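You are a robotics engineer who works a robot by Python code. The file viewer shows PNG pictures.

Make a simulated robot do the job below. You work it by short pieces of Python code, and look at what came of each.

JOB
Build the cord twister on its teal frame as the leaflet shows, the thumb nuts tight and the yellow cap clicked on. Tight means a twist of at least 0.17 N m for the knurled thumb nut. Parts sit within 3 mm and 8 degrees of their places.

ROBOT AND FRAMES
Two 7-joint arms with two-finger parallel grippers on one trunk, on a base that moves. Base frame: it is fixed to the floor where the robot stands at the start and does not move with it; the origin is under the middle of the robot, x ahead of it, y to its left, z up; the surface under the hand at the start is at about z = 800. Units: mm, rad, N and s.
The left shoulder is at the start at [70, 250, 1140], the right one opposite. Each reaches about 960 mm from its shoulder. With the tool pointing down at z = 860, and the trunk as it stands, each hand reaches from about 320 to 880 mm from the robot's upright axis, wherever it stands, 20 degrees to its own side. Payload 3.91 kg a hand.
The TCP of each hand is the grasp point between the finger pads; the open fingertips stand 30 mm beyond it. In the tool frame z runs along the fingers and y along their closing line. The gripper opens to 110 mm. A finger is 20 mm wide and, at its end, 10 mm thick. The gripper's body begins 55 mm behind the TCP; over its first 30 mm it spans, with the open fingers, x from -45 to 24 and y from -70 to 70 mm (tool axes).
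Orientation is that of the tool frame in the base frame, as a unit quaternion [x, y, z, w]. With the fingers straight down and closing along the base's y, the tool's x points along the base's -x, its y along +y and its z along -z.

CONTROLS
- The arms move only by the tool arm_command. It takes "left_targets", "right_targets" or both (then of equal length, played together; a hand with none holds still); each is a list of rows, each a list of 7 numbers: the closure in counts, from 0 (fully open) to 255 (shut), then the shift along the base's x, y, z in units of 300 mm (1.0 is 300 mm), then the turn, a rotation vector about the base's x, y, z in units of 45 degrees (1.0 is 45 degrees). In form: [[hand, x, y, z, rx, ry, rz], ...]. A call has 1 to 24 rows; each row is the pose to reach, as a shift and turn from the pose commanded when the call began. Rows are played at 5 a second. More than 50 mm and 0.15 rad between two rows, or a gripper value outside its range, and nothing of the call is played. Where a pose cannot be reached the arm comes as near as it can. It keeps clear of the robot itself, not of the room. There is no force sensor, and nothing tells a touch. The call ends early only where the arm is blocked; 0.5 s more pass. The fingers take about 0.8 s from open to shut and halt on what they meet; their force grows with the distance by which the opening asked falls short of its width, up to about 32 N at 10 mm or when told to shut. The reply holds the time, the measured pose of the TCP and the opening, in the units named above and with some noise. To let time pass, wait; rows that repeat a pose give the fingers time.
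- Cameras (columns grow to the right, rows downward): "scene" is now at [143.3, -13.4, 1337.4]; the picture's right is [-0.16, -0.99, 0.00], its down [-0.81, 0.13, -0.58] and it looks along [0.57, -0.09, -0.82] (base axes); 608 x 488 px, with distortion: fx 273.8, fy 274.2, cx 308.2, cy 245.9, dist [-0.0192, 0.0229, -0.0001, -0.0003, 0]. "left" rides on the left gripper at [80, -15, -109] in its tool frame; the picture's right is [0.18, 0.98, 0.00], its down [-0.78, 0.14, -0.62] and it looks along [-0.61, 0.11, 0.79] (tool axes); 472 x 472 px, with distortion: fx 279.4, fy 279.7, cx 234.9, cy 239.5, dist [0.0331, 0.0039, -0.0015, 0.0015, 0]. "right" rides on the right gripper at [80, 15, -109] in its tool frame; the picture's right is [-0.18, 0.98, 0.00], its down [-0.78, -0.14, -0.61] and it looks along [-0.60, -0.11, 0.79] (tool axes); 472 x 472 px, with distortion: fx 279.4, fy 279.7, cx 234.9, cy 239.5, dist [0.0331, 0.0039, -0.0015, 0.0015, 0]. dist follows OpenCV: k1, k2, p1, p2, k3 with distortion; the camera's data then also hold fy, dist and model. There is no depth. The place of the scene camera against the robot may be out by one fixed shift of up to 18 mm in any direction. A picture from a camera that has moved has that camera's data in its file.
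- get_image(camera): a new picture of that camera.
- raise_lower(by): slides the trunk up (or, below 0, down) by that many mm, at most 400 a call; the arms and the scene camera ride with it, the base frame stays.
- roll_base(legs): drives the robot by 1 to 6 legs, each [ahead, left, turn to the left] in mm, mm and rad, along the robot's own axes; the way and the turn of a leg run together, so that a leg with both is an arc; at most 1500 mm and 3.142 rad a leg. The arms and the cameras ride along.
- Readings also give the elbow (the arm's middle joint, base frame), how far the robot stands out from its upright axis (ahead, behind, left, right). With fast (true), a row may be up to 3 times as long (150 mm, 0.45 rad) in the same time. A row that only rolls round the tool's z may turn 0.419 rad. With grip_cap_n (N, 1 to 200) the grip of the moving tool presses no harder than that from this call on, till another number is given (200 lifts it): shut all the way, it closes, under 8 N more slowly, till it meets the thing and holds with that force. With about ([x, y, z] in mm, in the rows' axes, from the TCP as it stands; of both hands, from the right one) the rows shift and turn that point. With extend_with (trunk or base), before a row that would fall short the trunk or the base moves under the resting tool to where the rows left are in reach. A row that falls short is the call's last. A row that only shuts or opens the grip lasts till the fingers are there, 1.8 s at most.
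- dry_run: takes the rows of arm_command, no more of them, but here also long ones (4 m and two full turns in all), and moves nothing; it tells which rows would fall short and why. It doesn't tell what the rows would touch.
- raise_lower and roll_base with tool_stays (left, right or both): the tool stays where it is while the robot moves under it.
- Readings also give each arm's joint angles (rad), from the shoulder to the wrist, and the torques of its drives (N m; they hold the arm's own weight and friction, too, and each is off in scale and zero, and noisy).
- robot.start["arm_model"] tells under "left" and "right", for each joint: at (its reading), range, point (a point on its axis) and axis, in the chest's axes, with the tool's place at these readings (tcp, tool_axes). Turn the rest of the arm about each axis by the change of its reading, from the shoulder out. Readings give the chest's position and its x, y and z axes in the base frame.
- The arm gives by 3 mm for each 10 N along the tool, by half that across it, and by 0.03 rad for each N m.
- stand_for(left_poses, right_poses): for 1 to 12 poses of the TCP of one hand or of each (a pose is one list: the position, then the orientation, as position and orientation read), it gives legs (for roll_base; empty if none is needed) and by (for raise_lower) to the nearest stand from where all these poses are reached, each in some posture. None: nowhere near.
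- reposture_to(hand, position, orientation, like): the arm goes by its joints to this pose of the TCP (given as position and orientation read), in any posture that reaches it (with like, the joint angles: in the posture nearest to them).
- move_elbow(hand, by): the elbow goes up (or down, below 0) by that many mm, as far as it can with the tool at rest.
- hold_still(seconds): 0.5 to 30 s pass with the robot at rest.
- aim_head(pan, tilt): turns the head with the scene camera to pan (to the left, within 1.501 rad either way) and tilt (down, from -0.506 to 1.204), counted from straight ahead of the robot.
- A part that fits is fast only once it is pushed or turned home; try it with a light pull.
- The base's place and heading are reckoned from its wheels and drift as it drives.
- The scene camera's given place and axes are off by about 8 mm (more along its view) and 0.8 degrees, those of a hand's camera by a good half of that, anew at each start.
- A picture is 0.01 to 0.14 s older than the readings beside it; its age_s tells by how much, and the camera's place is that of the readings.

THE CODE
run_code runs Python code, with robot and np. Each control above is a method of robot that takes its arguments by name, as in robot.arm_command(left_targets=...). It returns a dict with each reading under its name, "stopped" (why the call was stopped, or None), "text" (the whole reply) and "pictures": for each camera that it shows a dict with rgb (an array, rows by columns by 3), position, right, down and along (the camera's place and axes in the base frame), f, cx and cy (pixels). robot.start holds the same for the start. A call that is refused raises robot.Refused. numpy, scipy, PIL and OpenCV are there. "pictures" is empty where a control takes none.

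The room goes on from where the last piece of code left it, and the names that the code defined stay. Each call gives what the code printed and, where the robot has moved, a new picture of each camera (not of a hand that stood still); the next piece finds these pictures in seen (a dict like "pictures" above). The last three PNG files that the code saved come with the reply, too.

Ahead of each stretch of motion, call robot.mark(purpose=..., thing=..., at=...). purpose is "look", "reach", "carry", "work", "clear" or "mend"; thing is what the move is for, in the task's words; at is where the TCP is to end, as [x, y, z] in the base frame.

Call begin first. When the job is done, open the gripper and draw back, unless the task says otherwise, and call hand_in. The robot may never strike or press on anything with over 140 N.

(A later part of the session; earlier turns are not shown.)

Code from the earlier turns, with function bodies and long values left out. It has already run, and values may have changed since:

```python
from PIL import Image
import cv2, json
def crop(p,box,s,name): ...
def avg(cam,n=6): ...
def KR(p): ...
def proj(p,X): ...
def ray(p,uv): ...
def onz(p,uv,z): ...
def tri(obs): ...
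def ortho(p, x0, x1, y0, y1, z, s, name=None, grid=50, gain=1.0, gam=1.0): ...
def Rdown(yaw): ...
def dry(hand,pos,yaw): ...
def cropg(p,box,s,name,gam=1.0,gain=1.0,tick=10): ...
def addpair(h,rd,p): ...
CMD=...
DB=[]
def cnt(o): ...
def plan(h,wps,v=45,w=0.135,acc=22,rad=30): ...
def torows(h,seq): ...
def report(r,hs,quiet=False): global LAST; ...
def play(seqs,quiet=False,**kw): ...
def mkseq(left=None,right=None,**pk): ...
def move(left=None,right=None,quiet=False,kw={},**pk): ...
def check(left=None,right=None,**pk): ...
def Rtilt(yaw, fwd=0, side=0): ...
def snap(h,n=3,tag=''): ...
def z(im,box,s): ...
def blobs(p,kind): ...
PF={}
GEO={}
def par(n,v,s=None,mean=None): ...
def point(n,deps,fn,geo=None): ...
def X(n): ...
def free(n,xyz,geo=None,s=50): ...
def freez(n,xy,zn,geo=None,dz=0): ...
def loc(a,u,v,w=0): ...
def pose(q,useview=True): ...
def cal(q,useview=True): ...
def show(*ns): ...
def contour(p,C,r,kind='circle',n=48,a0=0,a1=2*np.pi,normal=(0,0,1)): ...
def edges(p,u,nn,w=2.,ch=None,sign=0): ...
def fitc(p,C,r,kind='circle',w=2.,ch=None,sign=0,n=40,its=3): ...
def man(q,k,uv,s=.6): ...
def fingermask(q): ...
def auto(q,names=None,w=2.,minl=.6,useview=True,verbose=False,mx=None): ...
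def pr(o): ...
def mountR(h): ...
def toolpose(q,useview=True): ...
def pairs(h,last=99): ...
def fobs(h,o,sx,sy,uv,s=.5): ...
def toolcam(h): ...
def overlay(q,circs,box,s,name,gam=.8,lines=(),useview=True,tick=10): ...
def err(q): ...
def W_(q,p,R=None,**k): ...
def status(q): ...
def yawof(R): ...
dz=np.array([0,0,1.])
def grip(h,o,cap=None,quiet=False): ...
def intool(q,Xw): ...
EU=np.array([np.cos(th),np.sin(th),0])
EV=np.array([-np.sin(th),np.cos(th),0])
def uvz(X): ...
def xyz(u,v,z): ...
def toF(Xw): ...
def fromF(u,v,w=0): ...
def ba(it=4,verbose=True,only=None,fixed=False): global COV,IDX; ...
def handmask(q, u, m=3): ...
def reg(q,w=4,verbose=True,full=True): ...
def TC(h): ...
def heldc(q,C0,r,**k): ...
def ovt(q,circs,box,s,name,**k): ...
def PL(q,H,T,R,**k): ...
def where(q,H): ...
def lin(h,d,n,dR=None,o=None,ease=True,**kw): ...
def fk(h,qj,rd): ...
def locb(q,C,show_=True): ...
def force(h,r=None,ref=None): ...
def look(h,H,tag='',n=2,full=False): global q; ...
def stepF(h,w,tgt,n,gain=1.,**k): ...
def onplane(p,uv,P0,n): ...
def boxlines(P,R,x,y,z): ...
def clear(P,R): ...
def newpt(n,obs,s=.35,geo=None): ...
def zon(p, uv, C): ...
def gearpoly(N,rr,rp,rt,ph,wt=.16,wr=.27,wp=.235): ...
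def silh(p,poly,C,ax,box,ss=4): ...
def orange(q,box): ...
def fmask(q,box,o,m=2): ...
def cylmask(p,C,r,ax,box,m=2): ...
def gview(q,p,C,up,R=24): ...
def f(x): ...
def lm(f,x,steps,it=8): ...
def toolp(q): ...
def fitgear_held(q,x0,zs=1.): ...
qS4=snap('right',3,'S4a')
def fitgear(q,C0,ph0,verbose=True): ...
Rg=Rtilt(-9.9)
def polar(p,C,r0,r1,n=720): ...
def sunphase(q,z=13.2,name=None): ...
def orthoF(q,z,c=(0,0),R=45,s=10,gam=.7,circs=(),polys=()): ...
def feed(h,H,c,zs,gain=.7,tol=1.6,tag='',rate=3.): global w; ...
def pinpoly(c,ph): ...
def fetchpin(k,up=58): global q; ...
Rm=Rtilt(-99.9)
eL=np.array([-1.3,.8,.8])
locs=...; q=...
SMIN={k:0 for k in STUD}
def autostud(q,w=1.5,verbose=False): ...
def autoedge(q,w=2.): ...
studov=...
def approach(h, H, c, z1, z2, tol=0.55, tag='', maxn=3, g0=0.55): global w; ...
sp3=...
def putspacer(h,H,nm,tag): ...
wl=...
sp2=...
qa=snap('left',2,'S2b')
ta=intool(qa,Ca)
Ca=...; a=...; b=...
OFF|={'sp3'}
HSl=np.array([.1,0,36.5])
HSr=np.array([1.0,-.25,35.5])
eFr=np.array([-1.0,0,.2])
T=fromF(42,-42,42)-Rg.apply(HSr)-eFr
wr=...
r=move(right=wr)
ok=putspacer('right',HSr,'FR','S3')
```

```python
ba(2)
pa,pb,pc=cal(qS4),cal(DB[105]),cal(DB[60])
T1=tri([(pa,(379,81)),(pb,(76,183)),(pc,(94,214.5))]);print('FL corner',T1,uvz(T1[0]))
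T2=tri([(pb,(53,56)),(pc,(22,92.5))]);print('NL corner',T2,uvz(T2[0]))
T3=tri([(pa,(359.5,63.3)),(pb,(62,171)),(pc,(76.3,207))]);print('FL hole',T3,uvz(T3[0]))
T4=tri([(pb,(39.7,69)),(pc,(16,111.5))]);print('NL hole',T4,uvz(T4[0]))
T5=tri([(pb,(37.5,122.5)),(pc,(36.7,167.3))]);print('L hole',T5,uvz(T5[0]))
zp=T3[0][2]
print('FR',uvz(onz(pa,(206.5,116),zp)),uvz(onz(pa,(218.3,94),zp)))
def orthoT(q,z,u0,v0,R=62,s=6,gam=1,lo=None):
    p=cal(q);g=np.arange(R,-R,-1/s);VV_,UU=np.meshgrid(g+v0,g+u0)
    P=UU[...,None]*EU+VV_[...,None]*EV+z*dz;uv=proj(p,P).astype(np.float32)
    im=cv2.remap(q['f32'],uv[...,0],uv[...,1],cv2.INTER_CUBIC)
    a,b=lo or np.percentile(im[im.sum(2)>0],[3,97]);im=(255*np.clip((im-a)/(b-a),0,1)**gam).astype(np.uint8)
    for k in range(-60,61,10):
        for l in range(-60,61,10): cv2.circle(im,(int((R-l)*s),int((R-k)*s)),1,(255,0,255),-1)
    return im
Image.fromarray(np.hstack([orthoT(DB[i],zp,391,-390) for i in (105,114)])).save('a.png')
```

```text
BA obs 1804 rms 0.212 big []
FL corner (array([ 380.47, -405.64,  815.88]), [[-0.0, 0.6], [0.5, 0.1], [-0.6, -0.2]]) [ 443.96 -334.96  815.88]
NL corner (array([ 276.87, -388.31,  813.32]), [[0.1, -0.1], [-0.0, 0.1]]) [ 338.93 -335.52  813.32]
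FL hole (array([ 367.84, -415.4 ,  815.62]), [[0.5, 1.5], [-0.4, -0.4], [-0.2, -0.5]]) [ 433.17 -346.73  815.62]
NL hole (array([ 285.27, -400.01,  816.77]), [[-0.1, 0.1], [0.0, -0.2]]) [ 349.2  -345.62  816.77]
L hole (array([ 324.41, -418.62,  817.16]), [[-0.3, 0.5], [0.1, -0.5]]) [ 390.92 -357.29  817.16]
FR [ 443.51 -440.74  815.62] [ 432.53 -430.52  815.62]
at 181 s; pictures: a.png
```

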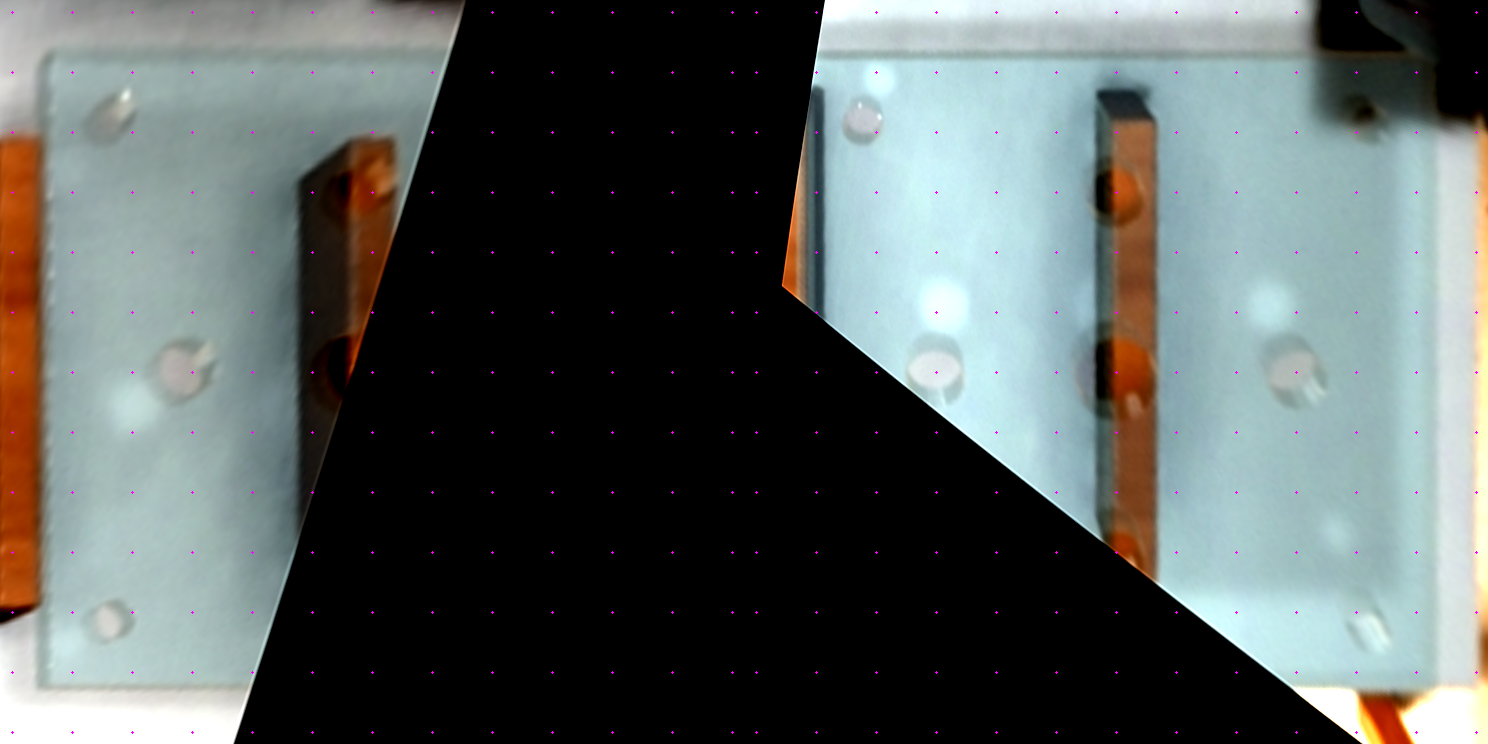

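```python
print('tray near edge',uvz(onz(pa,(330,122),798.5)),[uvz(onz(pa,(330,135.5),z_)) for z_ in (822,830)],uvz(tri([(pa,(402,132)),(pb,(96,216))])[0]))
robot.mark(purpose='clear',thing='spacer',at=[400,-308,980])
r=grip('right',24,quiet=True);SMIN['FR']=17
PLc=xyz(391,-388,817.5)
T=fromF(-42,42,42)-Rg.apply(HSl)-np.array([-1.,1.5,.5])
robot.mark(purpose='carry',thing='spacer',at=(T-[0,0,42]).round().tolist())
wr=[dict(p=CMD['right'][0]+[0,0,75],r=25),dict(p=PLc+[0,0,150],R=Rm,o=110,r=40),dict(p=PLc+[0,0,80]-eFr,r=10),dict(p=PLc+[0,0,62]-eFr,v=8)]
wl=[dict(p=CMD['left'][0]+[-10,0,100],r=40,v=35),dict(p=CMD['left'][0]+[-90,-60,160],r=50),dict(p=T+[0,0,38],R=Rg,r=18),dict(p=T+[0,0,10],r=0),dict(p=T,v=6)]
r=check(left=wl,right=wr)
if 'every row' in r['text']:
    r=move(left=wl,right=wr)
    qp1=snap('right',5,'PL1');reg(qp1,3,full=False);status(qp1)
    Image.fromarray(orthoT(qp1,817.5,391,-388,R=70,s=6)).save('b.png')
    w=look('left',HSl,'S2d',3);studov(q,'NL',HSl)
```

```text
tray near edge [ 467.29 -357.86  798.5 ] [array([ 468.1 , -363.78,  822.  ]), array([ 465.13, -365.91,  830.  ])] [ 475.57 -318.45  821.39]
24 rows: every row is in reach
left t=187.3 cmd [ 330.52 -211.89  953.97] err [-4.12  0.09  0.53] rot(mrad) [-4.  2. -1.] open 11.4 
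  q [1.587, 0.391, -1.566, 2.206, 1.587, -1.567, 1.801] tau [21.96, 0.38, 10.64, -0.03, -0.14, -0.1, -0.06] chest [-48.5, -172.8, 1138.5]
right t=187.3 cmd [ 320.25 -448.89  879.3 ] err [-0.05 -1.01  1.3 ] rot(mrad) [2. 4. 3.] open 108.7 
  q [1.274, 0.979, -1.454, 2.318, -1.778, 1.587, -0.229] tau [14.91, 4.78, 9.25, 0.8, -0.23, -0.08, -0.12] chest [-48.5, -172.8, 1138.5]
no marks
id 142 TCP [ 319.61 -448.12  881.14] z-axis [   -5.3     2.1 -1000. ] yaw -99.73 | err [-0.64  0.77  1.84] [2.1 5.3 3. ] rd-err [ 0.59 -1.78 -0.54]
S2d id 143 in F [-44.42  39.72  41.16] tilt [-1. -3.] yaw -9.9 err [-3.72 -0.22 -0.34] marks 13 open 11.4 tau [21.96, 0.38, 10.64, -0.03]
at 187 s; pictures: scene, right, left, b.png, a.png
```

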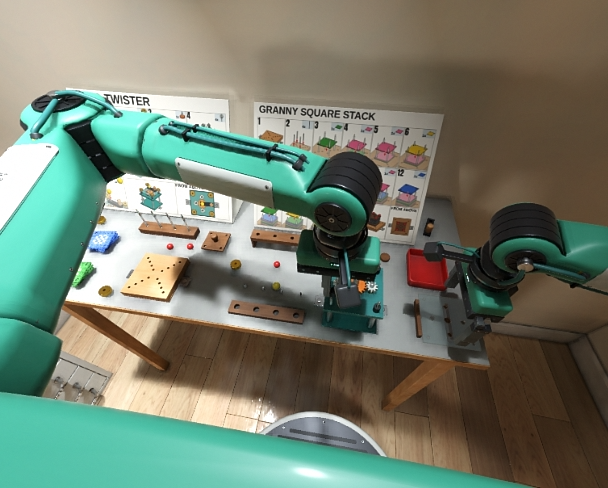

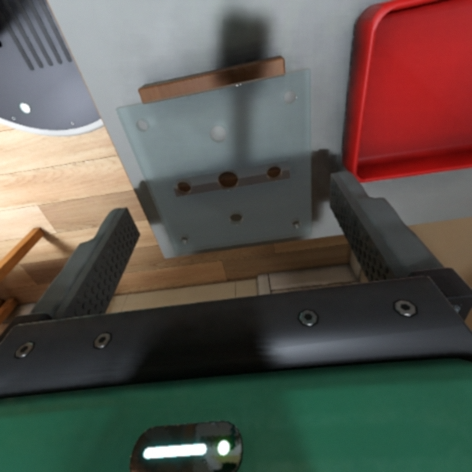

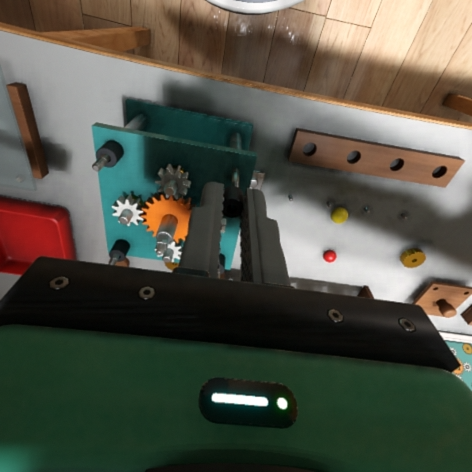

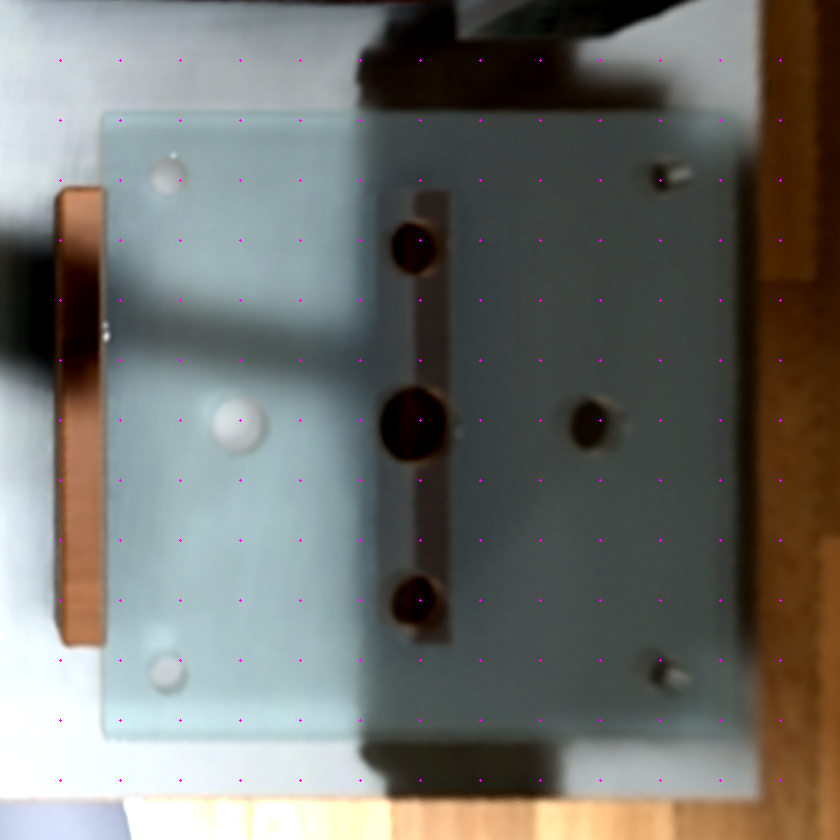

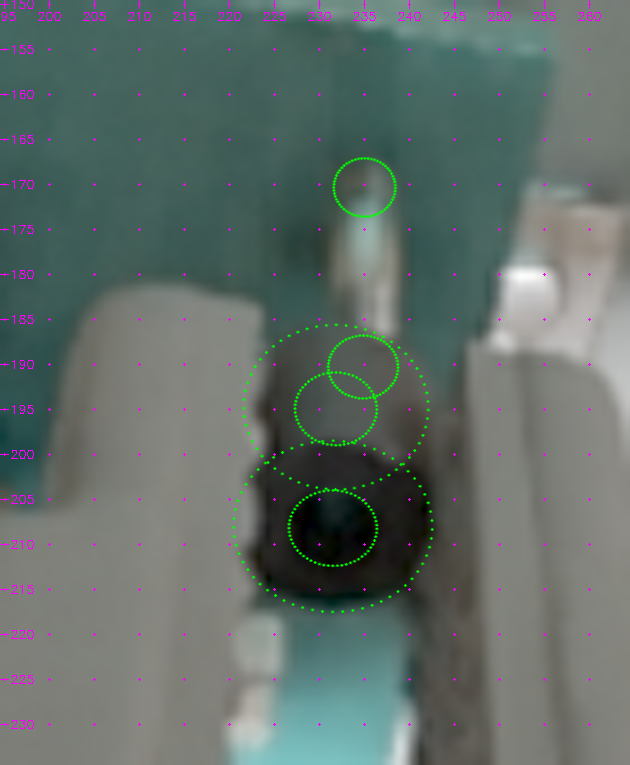

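```python
ok=putspacer('left',HSl,'NL','S2');print(ok)
```

```text
S2 id 144 in F [-40.91  42.05  35.24] tilt [-3. -2.] yaw -10.0 err [-1.33  0.43 -0.1 ] marks 13 open 11.4 tau [22.32, -0.18, 10.7, -0.14]
S2 id 145 in F [-41.09  43.06  34.59] tilt [-2. -3.] yaw -9.9 err [-0.64  1.38  0.45] marks 13 open 11.4 tau [22.09, 0.31, 10.86, 0.04]
S2 id 146 in F [-42.25  42.09  33.61] tilt [-3. -2.] yaw -9.9 err [-1.15  1.23  0.67] marks 10 open 11.4 tau [22.01, -0.27, 10.62, -0.4]
S2 id 147 in F [-41.93  42.27  28.32] tilt [-1. -4.] yaw -9.9 err [-1.    1.49  0.99] marks 10 open 11.4 tau [22.16, 0.06, 10.81, 0.31]
S2 id 148 in F [-42.09  41.56  16.77] tilt [-1. -2.] yaw -9.9 err [-1.21  0.91  0.77] marks 8 open 11.4 tau [21.95, 0.05, 10.98, 0.63]
S2 id 149 in F [-42.5   41.75   0.81] tilt [-1. -3.] yaw -9.9 err [-1.68  0.96  1.58] marks 7 open 11.4 tau [21.02, 0.0, 9.79, 0.71]
True
at 192 s; pictures: scene, left, a.png
```

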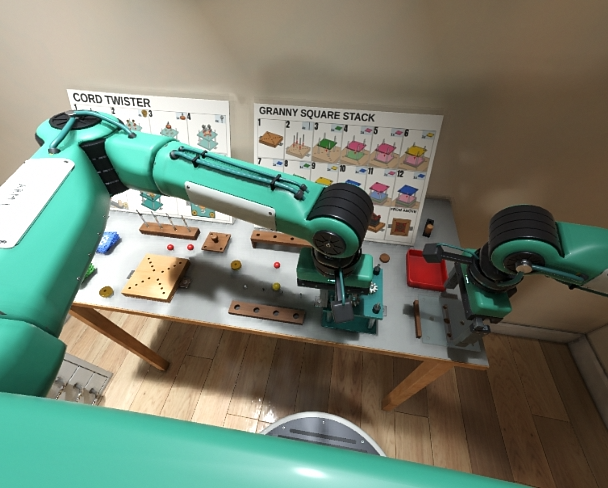

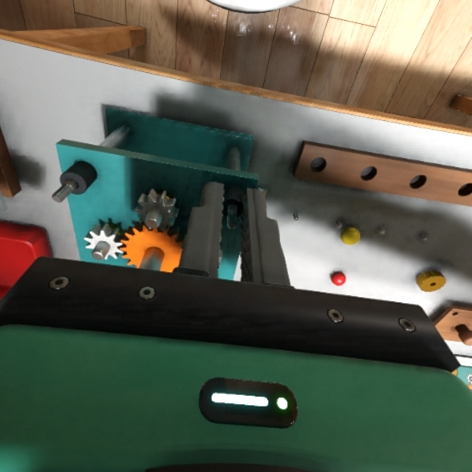

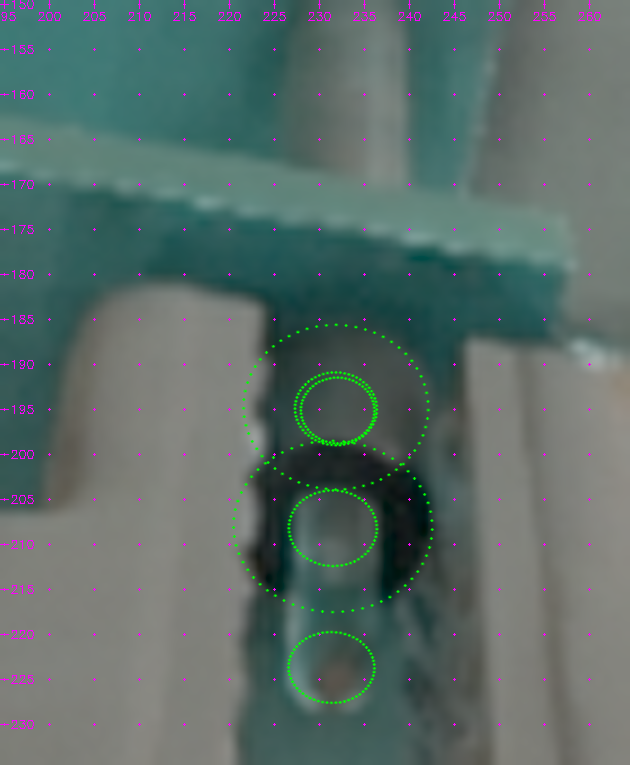

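```python
import inspect
qs=snap('scene',4,'s'); qr=snap('right',4,'pl'); ql=snap('left',4,'l')
cropg(qs,(0,0,608,488),2,'a.png',gam=.8,tick=50);cropg(qr,(0,0,472,472),2,'b.png',gam=.8,tick=50);cropg(ql,(0,0,472,472),2,'c.png',gam=.8,tick=50);print(qs['id'])
```

```text
150
at 192 s; pictures: a.png, b.png, c.png
```

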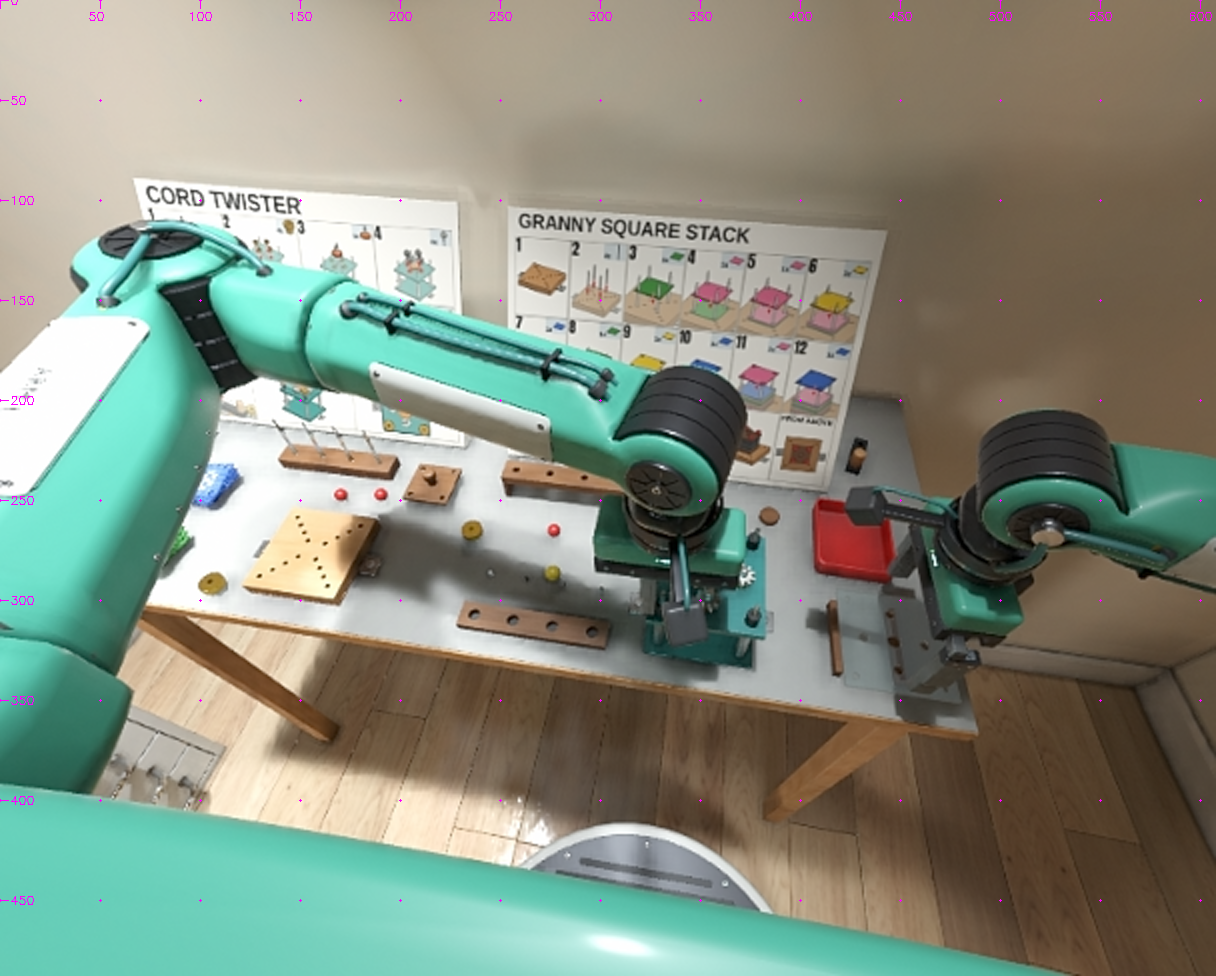

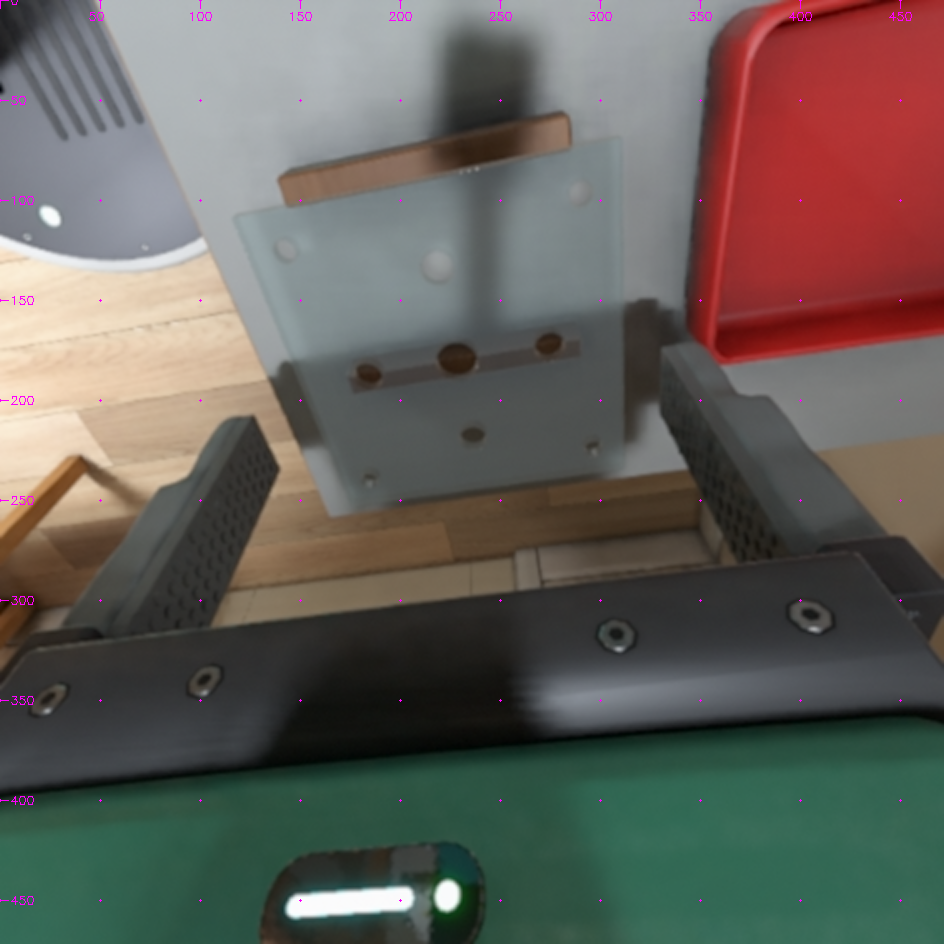

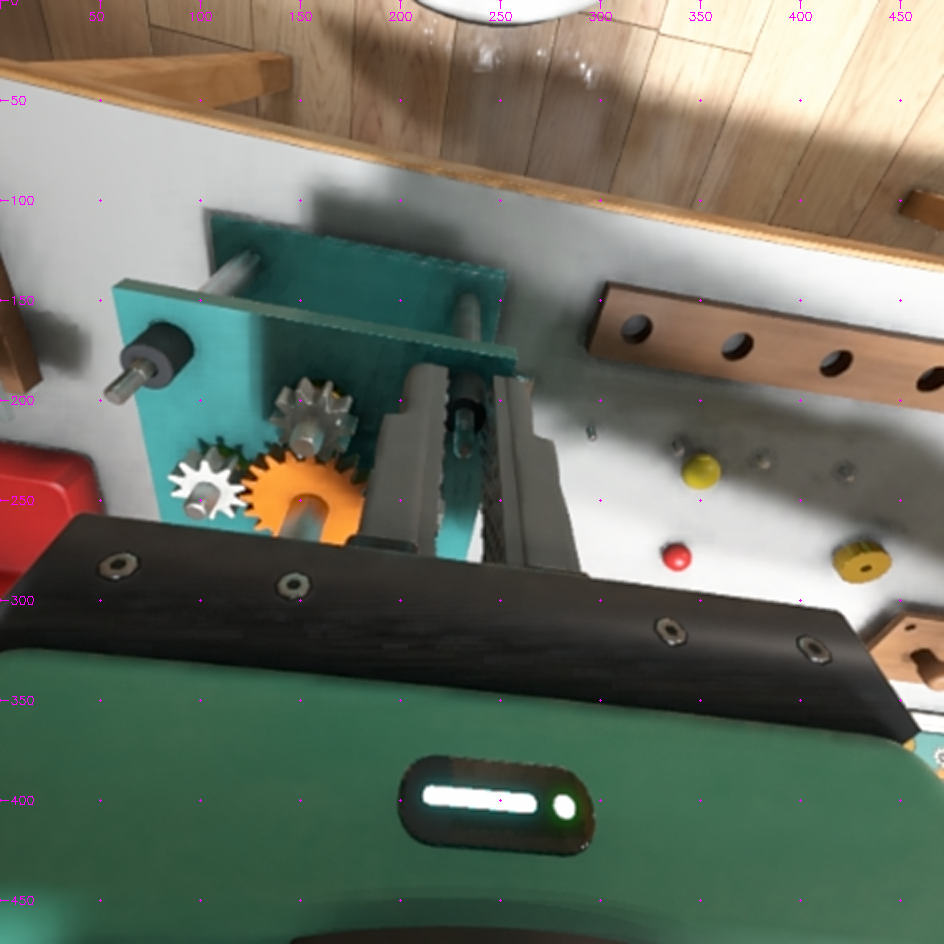

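```python
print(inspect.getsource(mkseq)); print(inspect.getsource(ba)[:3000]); print(OFF,SMIN,PLc)
print([ (k,X(k).round(1),GEO[k]) for k in PF])
reg(ql,3); reg(qr,3)
status(qr)
im=orthoT(qr,816.3,390.5,-387.5,R=66,s=7);Image.fromarray(im).save('a.png')
```

```text
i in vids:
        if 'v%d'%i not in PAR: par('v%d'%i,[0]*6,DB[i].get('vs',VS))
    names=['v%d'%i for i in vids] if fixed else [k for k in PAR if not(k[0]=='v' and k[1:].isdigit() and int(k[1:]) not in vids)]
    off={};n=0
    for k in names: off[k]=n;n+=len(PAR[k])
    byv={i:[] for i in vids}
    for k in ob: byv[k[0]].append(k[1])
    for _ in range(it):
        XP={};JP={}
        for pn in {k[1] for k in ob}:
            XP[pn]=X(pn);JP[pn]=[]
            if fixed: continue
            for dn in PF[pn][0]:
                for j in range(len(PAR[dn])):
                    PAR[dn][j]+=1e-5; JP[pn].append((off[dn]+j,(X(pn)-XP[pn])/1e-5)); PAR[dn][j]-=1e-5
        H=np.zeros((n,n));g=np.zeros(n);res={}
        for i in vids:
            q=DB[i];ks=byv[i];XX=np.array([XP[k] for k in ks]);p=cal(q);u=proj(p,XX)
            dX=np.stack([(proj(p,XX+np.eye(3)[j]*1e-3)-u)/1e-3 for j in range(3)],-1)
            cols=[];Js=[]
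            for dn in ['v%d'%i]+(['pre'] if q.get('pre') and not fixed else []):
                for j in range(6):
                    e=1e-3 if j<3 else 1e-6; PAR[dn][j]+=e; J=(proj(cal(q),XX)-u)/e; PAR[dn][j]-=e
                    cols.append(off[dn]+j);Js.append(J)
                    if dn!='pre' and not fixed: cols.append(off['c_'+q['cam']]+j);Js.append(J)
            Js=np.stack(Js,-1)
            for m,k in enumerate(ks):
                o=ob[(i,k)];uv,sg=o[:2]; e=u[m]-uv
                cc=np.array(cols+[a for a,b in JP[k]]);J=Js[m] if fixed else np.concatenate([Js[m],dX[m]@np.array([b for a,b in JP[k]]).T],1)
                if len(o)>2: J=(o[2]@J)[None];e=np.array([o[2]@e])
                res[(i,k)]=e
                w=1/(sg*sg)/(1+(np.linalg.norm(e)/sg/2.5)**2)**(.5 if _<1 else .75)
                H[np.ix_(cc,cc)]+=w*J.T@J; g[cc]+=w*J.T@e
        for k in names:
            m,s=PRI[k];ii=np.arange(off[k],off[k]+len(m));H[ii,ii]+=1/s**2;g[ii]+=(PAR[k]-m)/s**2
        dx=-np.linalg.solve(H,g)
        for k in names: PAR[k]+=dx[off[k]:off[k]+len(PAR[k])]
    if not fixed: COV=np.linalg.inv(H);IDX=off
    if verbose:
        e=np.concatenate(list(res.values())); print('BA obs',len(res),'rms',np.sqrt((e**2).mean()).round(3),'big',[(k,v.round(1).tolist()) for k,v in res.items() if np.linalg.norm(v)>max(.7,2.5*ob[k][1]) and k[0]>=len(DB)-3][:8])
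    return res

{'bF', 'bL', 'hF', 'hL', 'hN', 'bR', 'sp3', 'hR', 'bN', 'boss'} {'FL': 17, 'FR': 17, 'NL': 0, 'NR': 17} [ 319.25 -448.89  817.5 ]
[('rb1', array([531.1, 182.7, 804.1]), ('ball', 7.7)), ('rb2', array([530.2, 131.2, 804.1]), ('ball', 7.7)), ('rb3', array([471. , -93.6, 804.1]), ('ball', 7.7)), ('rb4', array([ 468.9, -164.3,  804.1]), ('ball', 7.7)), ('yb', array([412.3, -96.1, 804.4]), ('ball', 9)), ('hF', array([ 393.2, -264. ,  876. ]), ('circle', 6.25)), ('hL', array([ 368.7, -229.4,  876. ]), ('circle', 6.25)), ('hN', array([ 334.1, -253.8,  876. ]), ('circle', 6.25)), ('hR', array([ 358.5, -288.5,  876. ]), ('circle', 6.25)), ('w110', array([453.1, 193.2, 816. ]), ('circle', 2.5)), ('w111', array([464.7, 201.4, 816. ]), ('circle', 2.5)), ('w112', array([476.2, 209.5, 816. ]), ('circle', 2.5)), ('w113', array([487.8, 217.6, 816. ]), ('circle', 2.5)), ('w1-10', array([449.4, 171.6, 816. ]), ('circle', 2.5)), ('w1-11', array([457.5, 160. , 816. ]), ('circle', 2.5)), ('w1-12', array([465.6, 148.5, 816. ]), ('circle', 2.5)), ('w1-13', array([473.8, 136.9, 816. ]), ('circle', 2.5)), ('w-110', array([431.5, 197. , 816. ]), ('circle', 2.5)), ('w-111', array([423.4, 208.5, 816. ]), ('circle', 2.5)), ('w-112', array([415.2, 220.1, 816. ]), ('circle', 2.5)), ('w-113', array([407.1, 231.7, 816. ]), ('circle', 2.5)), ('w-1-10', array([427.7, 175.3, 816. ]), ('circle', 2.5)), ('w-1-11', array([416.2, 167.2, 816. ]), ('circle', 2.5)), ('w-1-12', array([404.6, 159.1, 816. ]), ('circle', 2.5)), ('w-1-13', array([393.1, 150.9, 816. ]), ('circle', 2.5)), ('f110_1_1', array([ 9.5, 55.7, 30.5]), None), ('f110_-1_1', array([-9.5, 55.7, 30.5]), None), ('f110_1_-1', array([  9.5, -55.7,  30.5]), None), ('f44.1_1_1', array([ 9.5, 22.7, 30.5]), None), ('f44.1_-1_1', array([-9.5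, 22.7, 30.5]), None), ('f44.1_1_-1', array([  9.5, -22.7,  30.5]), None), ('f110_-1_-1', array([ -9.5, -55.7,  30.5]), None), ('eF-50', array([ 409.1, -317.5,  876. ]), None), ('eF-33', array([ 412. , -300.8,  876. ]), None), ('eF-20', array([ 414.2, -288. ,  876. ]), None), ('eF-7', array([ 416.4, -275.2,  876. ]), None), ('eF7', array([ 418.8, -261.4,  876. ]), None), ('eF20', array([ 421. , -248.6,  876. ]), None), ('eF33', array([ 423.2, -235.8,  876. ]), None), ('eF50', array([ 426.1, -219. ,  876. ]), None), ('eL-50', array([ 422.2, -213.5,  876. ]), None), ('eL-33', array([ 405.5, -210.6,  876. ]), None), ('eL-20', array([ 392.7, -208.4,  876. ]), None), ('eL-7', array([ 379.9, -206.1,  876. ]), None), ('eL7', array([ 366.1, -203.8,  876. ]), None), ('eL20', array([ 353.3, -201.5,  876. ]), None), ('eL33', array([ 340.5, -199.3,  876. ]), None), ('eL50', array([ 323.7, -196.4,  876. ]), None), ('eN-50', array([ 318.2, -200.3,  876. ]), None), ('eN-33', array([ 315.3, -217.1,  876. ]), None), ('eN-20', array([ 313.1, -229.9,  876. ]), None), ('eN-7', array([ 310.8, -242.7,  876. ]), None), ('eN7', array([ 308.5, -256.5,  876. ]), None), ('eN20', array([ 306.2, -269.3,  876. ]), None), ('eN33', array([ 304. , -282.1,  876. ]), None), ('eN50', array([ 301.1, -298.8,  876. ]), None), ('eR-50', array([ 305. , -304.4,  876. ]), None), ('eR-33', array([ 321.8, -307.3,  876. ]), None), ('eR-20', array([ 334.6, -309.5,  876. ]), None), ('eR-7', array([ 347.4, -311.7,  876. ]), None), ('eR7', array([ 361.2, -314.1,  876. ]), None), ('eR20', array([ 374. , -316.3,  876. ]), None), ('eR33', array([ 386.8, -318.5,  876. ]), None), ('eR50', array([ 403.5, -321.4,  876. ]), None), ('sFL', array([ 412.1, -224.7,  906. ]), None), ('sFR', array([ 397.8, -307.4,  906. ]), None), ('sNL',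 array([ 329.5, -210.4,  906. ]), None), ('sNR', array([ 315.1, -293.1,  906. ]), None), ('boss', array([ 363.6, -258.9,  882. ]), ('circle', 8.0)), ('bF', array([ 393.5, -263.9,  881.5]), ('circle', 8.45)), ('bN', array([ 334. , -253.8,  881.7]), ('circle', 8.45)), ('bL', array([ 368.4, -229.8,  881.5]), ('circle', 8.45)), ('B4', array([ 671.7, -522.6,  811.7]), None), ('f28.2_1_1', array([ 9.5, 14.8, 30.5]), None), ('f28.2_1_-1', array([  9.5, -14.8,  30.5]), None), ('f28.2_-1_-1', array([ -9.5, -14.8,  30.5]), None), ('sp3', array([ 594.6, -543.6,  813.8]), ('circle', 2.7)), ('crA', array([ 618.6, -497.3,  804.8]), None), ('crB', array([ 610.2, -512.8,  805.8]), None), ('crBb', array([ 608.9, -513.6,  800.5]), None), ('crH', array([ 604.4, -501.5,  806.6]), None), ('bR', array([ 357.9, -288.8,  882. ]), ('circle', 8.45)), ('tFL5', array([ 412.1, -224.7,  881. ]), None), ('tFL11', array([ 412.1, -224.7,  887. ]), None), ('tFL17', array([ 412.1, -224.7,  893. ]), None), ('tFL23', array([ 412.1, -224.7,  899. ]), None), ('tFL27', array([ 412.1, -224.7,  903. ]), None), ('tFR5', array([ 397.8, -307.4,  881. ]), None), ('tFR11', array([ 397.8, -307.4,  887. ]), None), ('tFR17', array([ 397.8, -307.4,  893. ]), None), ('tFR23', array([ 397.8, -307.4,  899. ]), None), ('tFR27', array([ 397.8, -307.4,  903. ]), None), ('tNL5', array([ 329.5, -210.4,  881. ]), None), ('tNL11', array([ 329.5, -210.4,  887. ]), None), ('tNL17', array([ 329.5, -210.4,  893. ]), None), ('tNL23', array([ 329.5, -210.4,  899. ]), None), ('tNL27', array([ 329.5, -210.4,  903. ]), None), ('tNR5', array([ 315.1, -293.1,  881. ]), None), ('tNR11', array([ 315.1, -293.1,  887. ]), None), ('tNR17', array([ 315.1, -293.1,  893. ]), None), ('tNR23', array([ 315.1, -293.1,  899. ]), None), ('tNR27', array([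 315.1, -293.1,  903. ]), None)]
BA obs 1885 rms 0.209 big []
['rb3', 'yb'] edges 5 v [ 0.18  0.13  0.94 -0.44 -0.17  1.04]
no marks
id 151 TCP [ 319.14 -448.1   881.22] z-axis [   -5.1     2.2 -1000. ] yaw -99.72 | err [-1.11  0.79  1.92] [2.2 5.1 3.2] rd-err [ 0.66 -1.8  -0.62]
at 192 s; pictures: a.png
```

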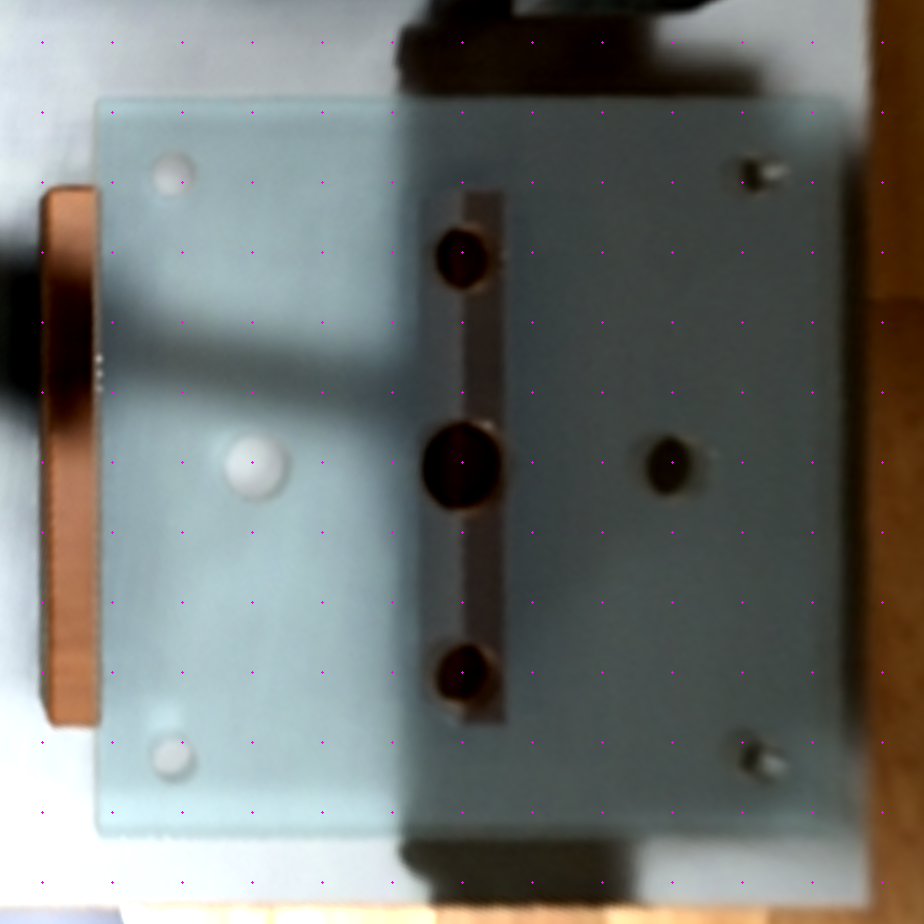

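```python
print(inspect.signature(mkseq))
PLc=xyz(390.0,-387.4,815.7);print('plate in tool',intool(qr,PLc))
NUT={'A':np.array([470,5,807.]),'B':np.array([395,285,807.]),'C':np.array([625,405,807.]),'D':np.array([478,-285,807.])}
def views(Xw,minid=0,m=25,cams=('left','right')):
    o=[]
    for d in DB:
        if d['cam'] not in cams or d['id']<minid: continue
        try: p=cal(d)
        except Exception: continue
        z=(Xw-p['position'])@p['along']
        if z<40: continue
        uv=proj(p,Xw)
        c,v=ray(p,uv); 
        if np.linalg.norm(np.cross(v,Xw-c))>2: continue
        if m<uv[0]<p['rgb'].shape[1]-m and m<uv[1]<p['rgb'].shape[0]-m and (d['cam']=='scene' or not handmask(d,uv,10)): o.append((d['id'],int(np.linalg.norm(Xw-p['position']))))
    return o
for k,v in NUT.items(): print(k,views(v))
```

```text
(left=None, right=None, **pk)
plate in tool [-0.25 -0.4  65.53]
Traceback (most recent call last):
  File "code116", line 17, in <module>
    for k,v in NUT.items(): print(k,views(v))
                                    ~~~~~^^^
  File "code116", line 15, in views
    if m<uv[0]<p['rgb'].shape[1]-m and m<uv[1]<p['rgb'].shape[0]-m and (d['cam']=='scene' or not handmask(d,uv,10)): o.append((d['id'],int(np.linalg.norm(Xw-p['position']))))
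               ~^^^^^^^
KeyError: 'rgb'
at 192 s; pictures: none, as the robot has not moved
```

```python
def views(Xw,minid=0,m=20,cams=('left','right')):
    o=[]
    for d in DB:
        if d['cam'] not in cams or d['id']<minid or 'f32' not in d: continue
        p=cal(d)
        z=(Xw-p['position'])@p['along']
        if z<40: continue
        uv=proj(p,Xw)
        if not(m<uv[0]<p['f32'].shape[1]-m and m<uv[1]<p['f32'].shape[0]-m): continue
        c,v=ray(p,uv); 
        if np.linalg.norm(np.cross(v,Xw-c))>2: continue
        try:
            if d['cam']!='scene' and handmask(d,uv,10): continue
        except Exception: pass
        o.append((d['id'],int(np.linalg.norm(Xw-p['position']))))
    return o
VW={k:views(v) for k,v in NUT.items()}
for k in VW: print(k,VW[k])
def tile(ids,Xw,R=30,s=5,gam=.8,circs=None,ncol=4):
    T=[]
    for i in ids:
        d=DB[i];p=cal(d);uv=proj(p,Xw);r=int(R*279/((Xw-p['position'])@p['along']))+1
        N=int(2*R*s);g=(np.arange(N)-N/2+.5)*(2*r/N);U,V=np.meshgrid(g+uv[0],g+uv[1])
        im=cv2.remap(d['f32'],U.astype(np.float32),V.astype(np.float32),cv2.INTER_CUBIC);im=(255*(np.clip(im,0,255)/255)**gam).astype(np.uint8)
        for cc in circs or []:
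            u,_=contour(p,cc[0],cc[1],cc[2] if len(cc)>2 else 'circle',40)
            for a in np.round(((u-uv)*N/(2*r)+N/2-.5)*8).astype(int): cv2.circle(im,(int(a[0]),int(a[1])),6,(0,255,0),-1,cv2.LINE_AA,3)
        cv2.putText(im,'%d (%.1f,%.1f) %.2fpx'%(i,uv[0],uv[1],N/(2*r)),(3,14),0,.45,(255,0,255),1);T.append(im)
    while len(T)%ncol: T.append(T[0]*0)
    return np.vstack([np.hstack(T[i:i+ncol]) for i in range(0,len(T),ncol)])
rows=[]
for k in 'ABCD':
    ids=[a for a,b in sorted(VW[k],key=lambda x:x[1])]
    ids=[ids[int(j)] for j in np.linspace(0,(len(ids)-1)*.7,4)] if ids else []
    if ids: rows.append(tile(ids,NUT[k]))
Image.fromarray(np.vstack(rows)).save('a.png')
```

```text
A [(4, 444), (5, 497), (8, 445), (37, 180), (38, 180), (46, 234), (67, 235), (68, 188), (69, 188), (70, 190), (80, 205), (82, 206), (105, 427), (106, 427), (107, 426), (143, 404), (144, 397), (145, 396), (146, 396), (147, 393), (148, 386), (149, 377), (152, 377)]
B [(5, 437)]
C [(5, 518), (9, 324), (132, 191), (134, 166), (135, 166)]
D [(2, 451), (4, 459), (7, 452), (8, 530), (39, 272), (40, 268), (41, 265), (42, 264), (43, 262), (44, 262), (57, 201), (58, 161), (59, 161), (65, 293), (97, 321), (98, 318), (99, 308), (100, 298), (101, 294), (102, 290), (103, 218), (104, 217), (120, 288), (121, 282), (122, 282), (127, 300), (128, 298), (129, 291), (130, 282), (131, 268), (137, 294), (138, 285), (139, 280), (140, 270)]
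at 192 s; pictures: a.png
```

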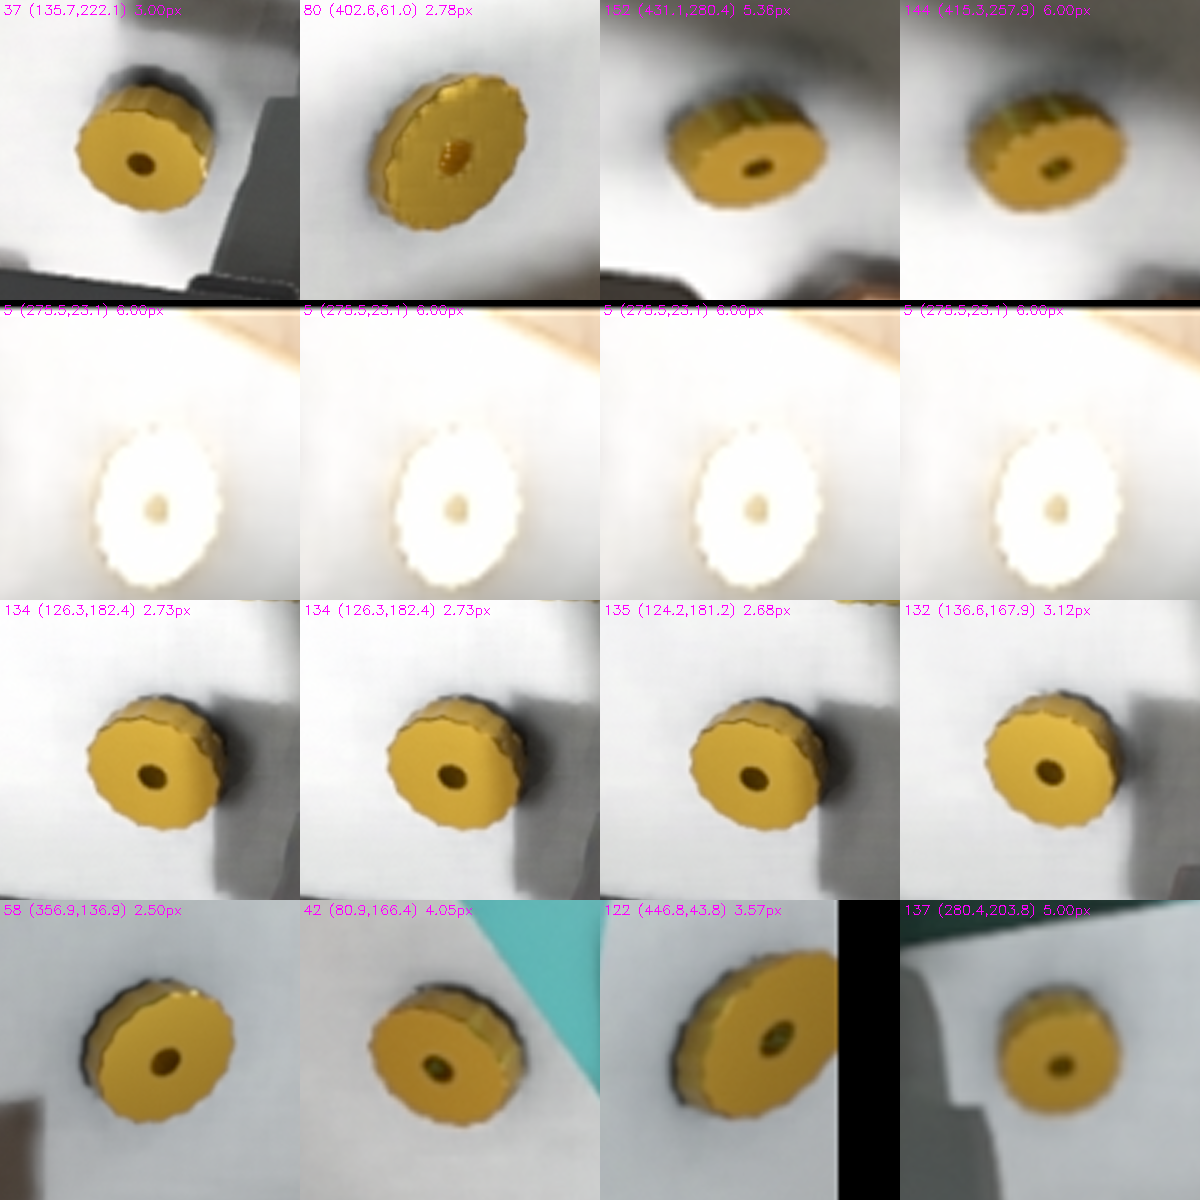

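```python
def holeuv(d,Xw,R=7):
    p=cal(d) if not d.get('iscal') else d;uv=proj(p,Xw);r=R*279/((Xw-p['position'])@p['along'])
    g=np.arange(-r,r+.01,.25);U,V=np.meshgrid(g+uv[0],g+uv[1])
    im=cv2.remap(d['f32'][...,0].copy(),U.astype(np.float32),V.astype(np.float32),cv2.INTER_CUBIC);m=np.hypot(U-uv[0],V-uv[1])<r
    a=np.percentile(im[m],70);b=im[m].min();w_=np.clip((a*.75+b*.25-im)/((a-b)*.4),0,1)*m
    return np.array([(U*w_).sum(),(V*w_).sum()])/w_.sum()
use={'A':[37,38,46,67,68,70,80,82,105,143,147,152],'C':[9,132,134,135],'D':[39,42,44,57,58,59,65,97,103,104,120,122,127,131,137,140]}
for k,ids in use.items():
    Xw=NUT[k].copy()
    for it in range(3):
        ob=[(cal(DB[i]),holeuv(DB[i],Xw)) for i in ids]
        Xn,res=tri(ob)
        Xw=Xn if k!='C' else np.mean([onz(p,u,808) for p,u in ob],0)
    print(k,Xn,Xw,res);NUT[k]=Xw
print(onz(cal(DB[5]),(275.5+6/6,23.1+59/6),808))
Image.fromarray(np.vstack([tile(use[k][:1]+use[k][-3:] if k!='D' else [58,42,103,137],NUT[k],R=22,s=7,circs=[(NUT[k],13),(NUT[k],2.7),(np.r_[NUT[k][:2],798.5],13)]) for k in 'ACD'])).save('a.png')
```

```text
A [471.78   7.2  805.39] [471.78   7.2  805.39] [[1.5, -3.4], [3.4, -1.1], [1.8, 0.6], [1.8, 0.8], [0.8, -0.1], [0.1, -0.8], [-1.9, 0.4], [-1.9, -0.2], [0.2, 0.7], [0.3, 0.4], [0.1, 0.5], [0.2, 1.3]]
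C [629.11 405.49 810.29] [630.52 405.07 808.  ] [[0.0, 0.1], [0.7, 1.1], [-0.1, -0.3], [-0.7, -1.1]]
D [ 479.87 -283.82  810.88] [ 479.87 -283.82  810.88] [[0.2, -0.3], [0.4, -0.4], [0.1, -0.4], [0.5, 0.7], [-0.8, 0.4], [0.9, 0.3], [0.3, 3.0], [0.2, -0.4], [0.6, -0.2], [0.4, 0.0], [-0.7, 0.0], [-0.7, -0.0], [0.1, -0.4], [0.2, -0.4], [-0.2, -0.3], [-0.2, -0.3]]
[403.75 288.62 808.  ]
at 192 s; pictures: a.png
```

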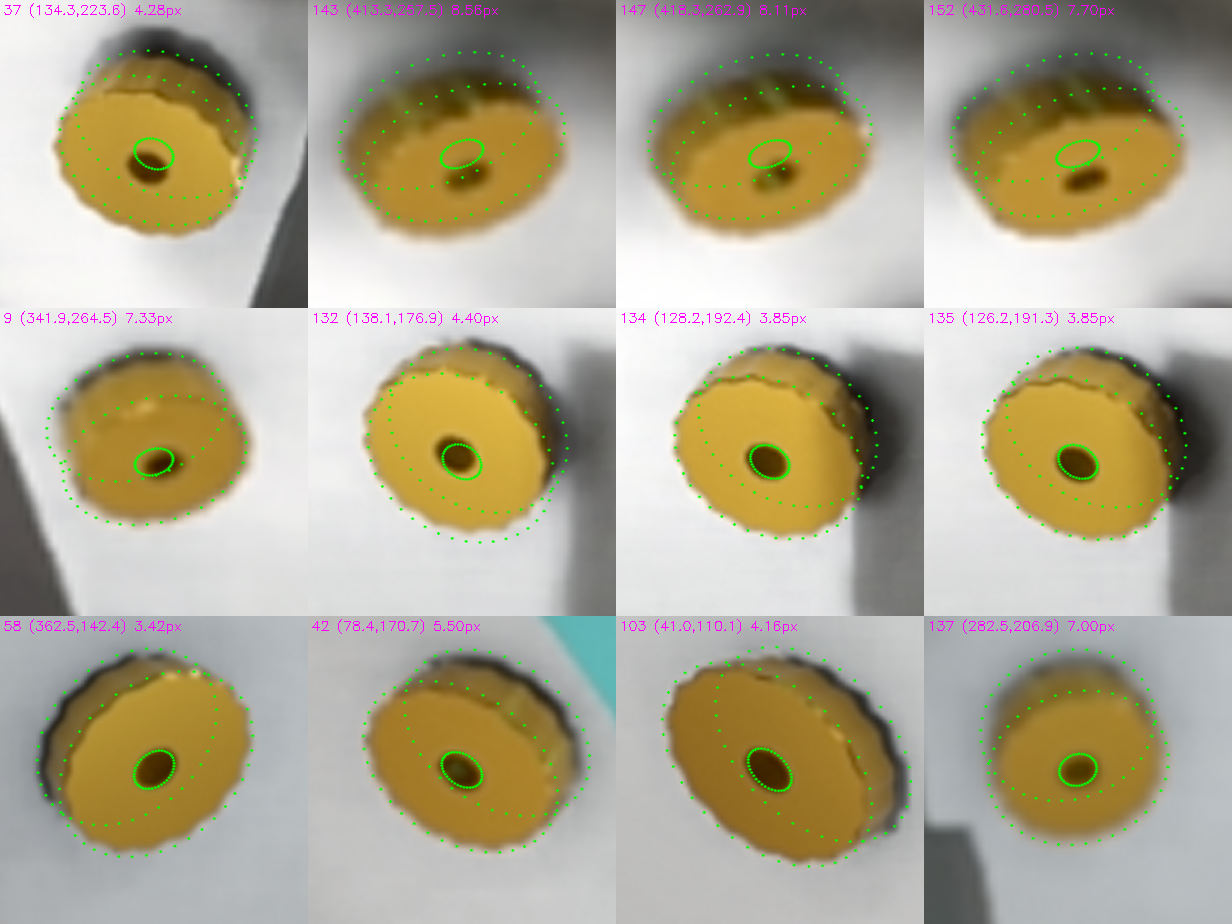

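```python
Xw=np.array([472,7.2,810.5])
for it in range(3):
    ob=[(cal(DB[i]),holeuv(DB[i],Xw,4.5)) for i in use['A']]
    Xw,res=tri(ob)
print(Xw,res);NUT['A']=Xw
NUT['C']=np.array([629,405.5,810.5]);NUT['B']=onz(cal(DB[5]),(275.5+6/6,23.1+59/6),810.5);print(NUT)
print(onz(cal(qs),(106,291),810.5),onz(cal(qs),(236,264.5),810.5))
Image.fromarray(np.vstack([tile(ids,NUT[k],R=22,s=7,circs=[(NUT[k],12),(NUT[k],2.5),(NUT[k]-8*dz,12)]) for k,ids in (('A',[37,80,46,152]),('C',[9,132,134,135]),('D',[58,42,103,122]))])).save('a.png')
```

```text
[471.17   5.01 810.91] [[-0.9, -1.1], [1.1, 1.4], [0.4, 0.2], [0.4, 0.3], [0.3, -0.3], [-0.2, -0.5], [-0.8, 0.3], [-0.8, -0.2], [0.1, 0.1], [-0.0, 0.0], [-0.1, 0.1], [0.0, -0.1]]
{'A': array([471.17,   5.01, 810.91]), 'B': array([403.72, 288.32, 810.5 ]), 'C': array([629. , 405.5, 810.5]), 'D': array([ 479.87, -283.82,  810.88])}
[400.96 285.99 810.5 ] [468.02   3.92 810.5 ]
at 192 s; pictures: a.png
```

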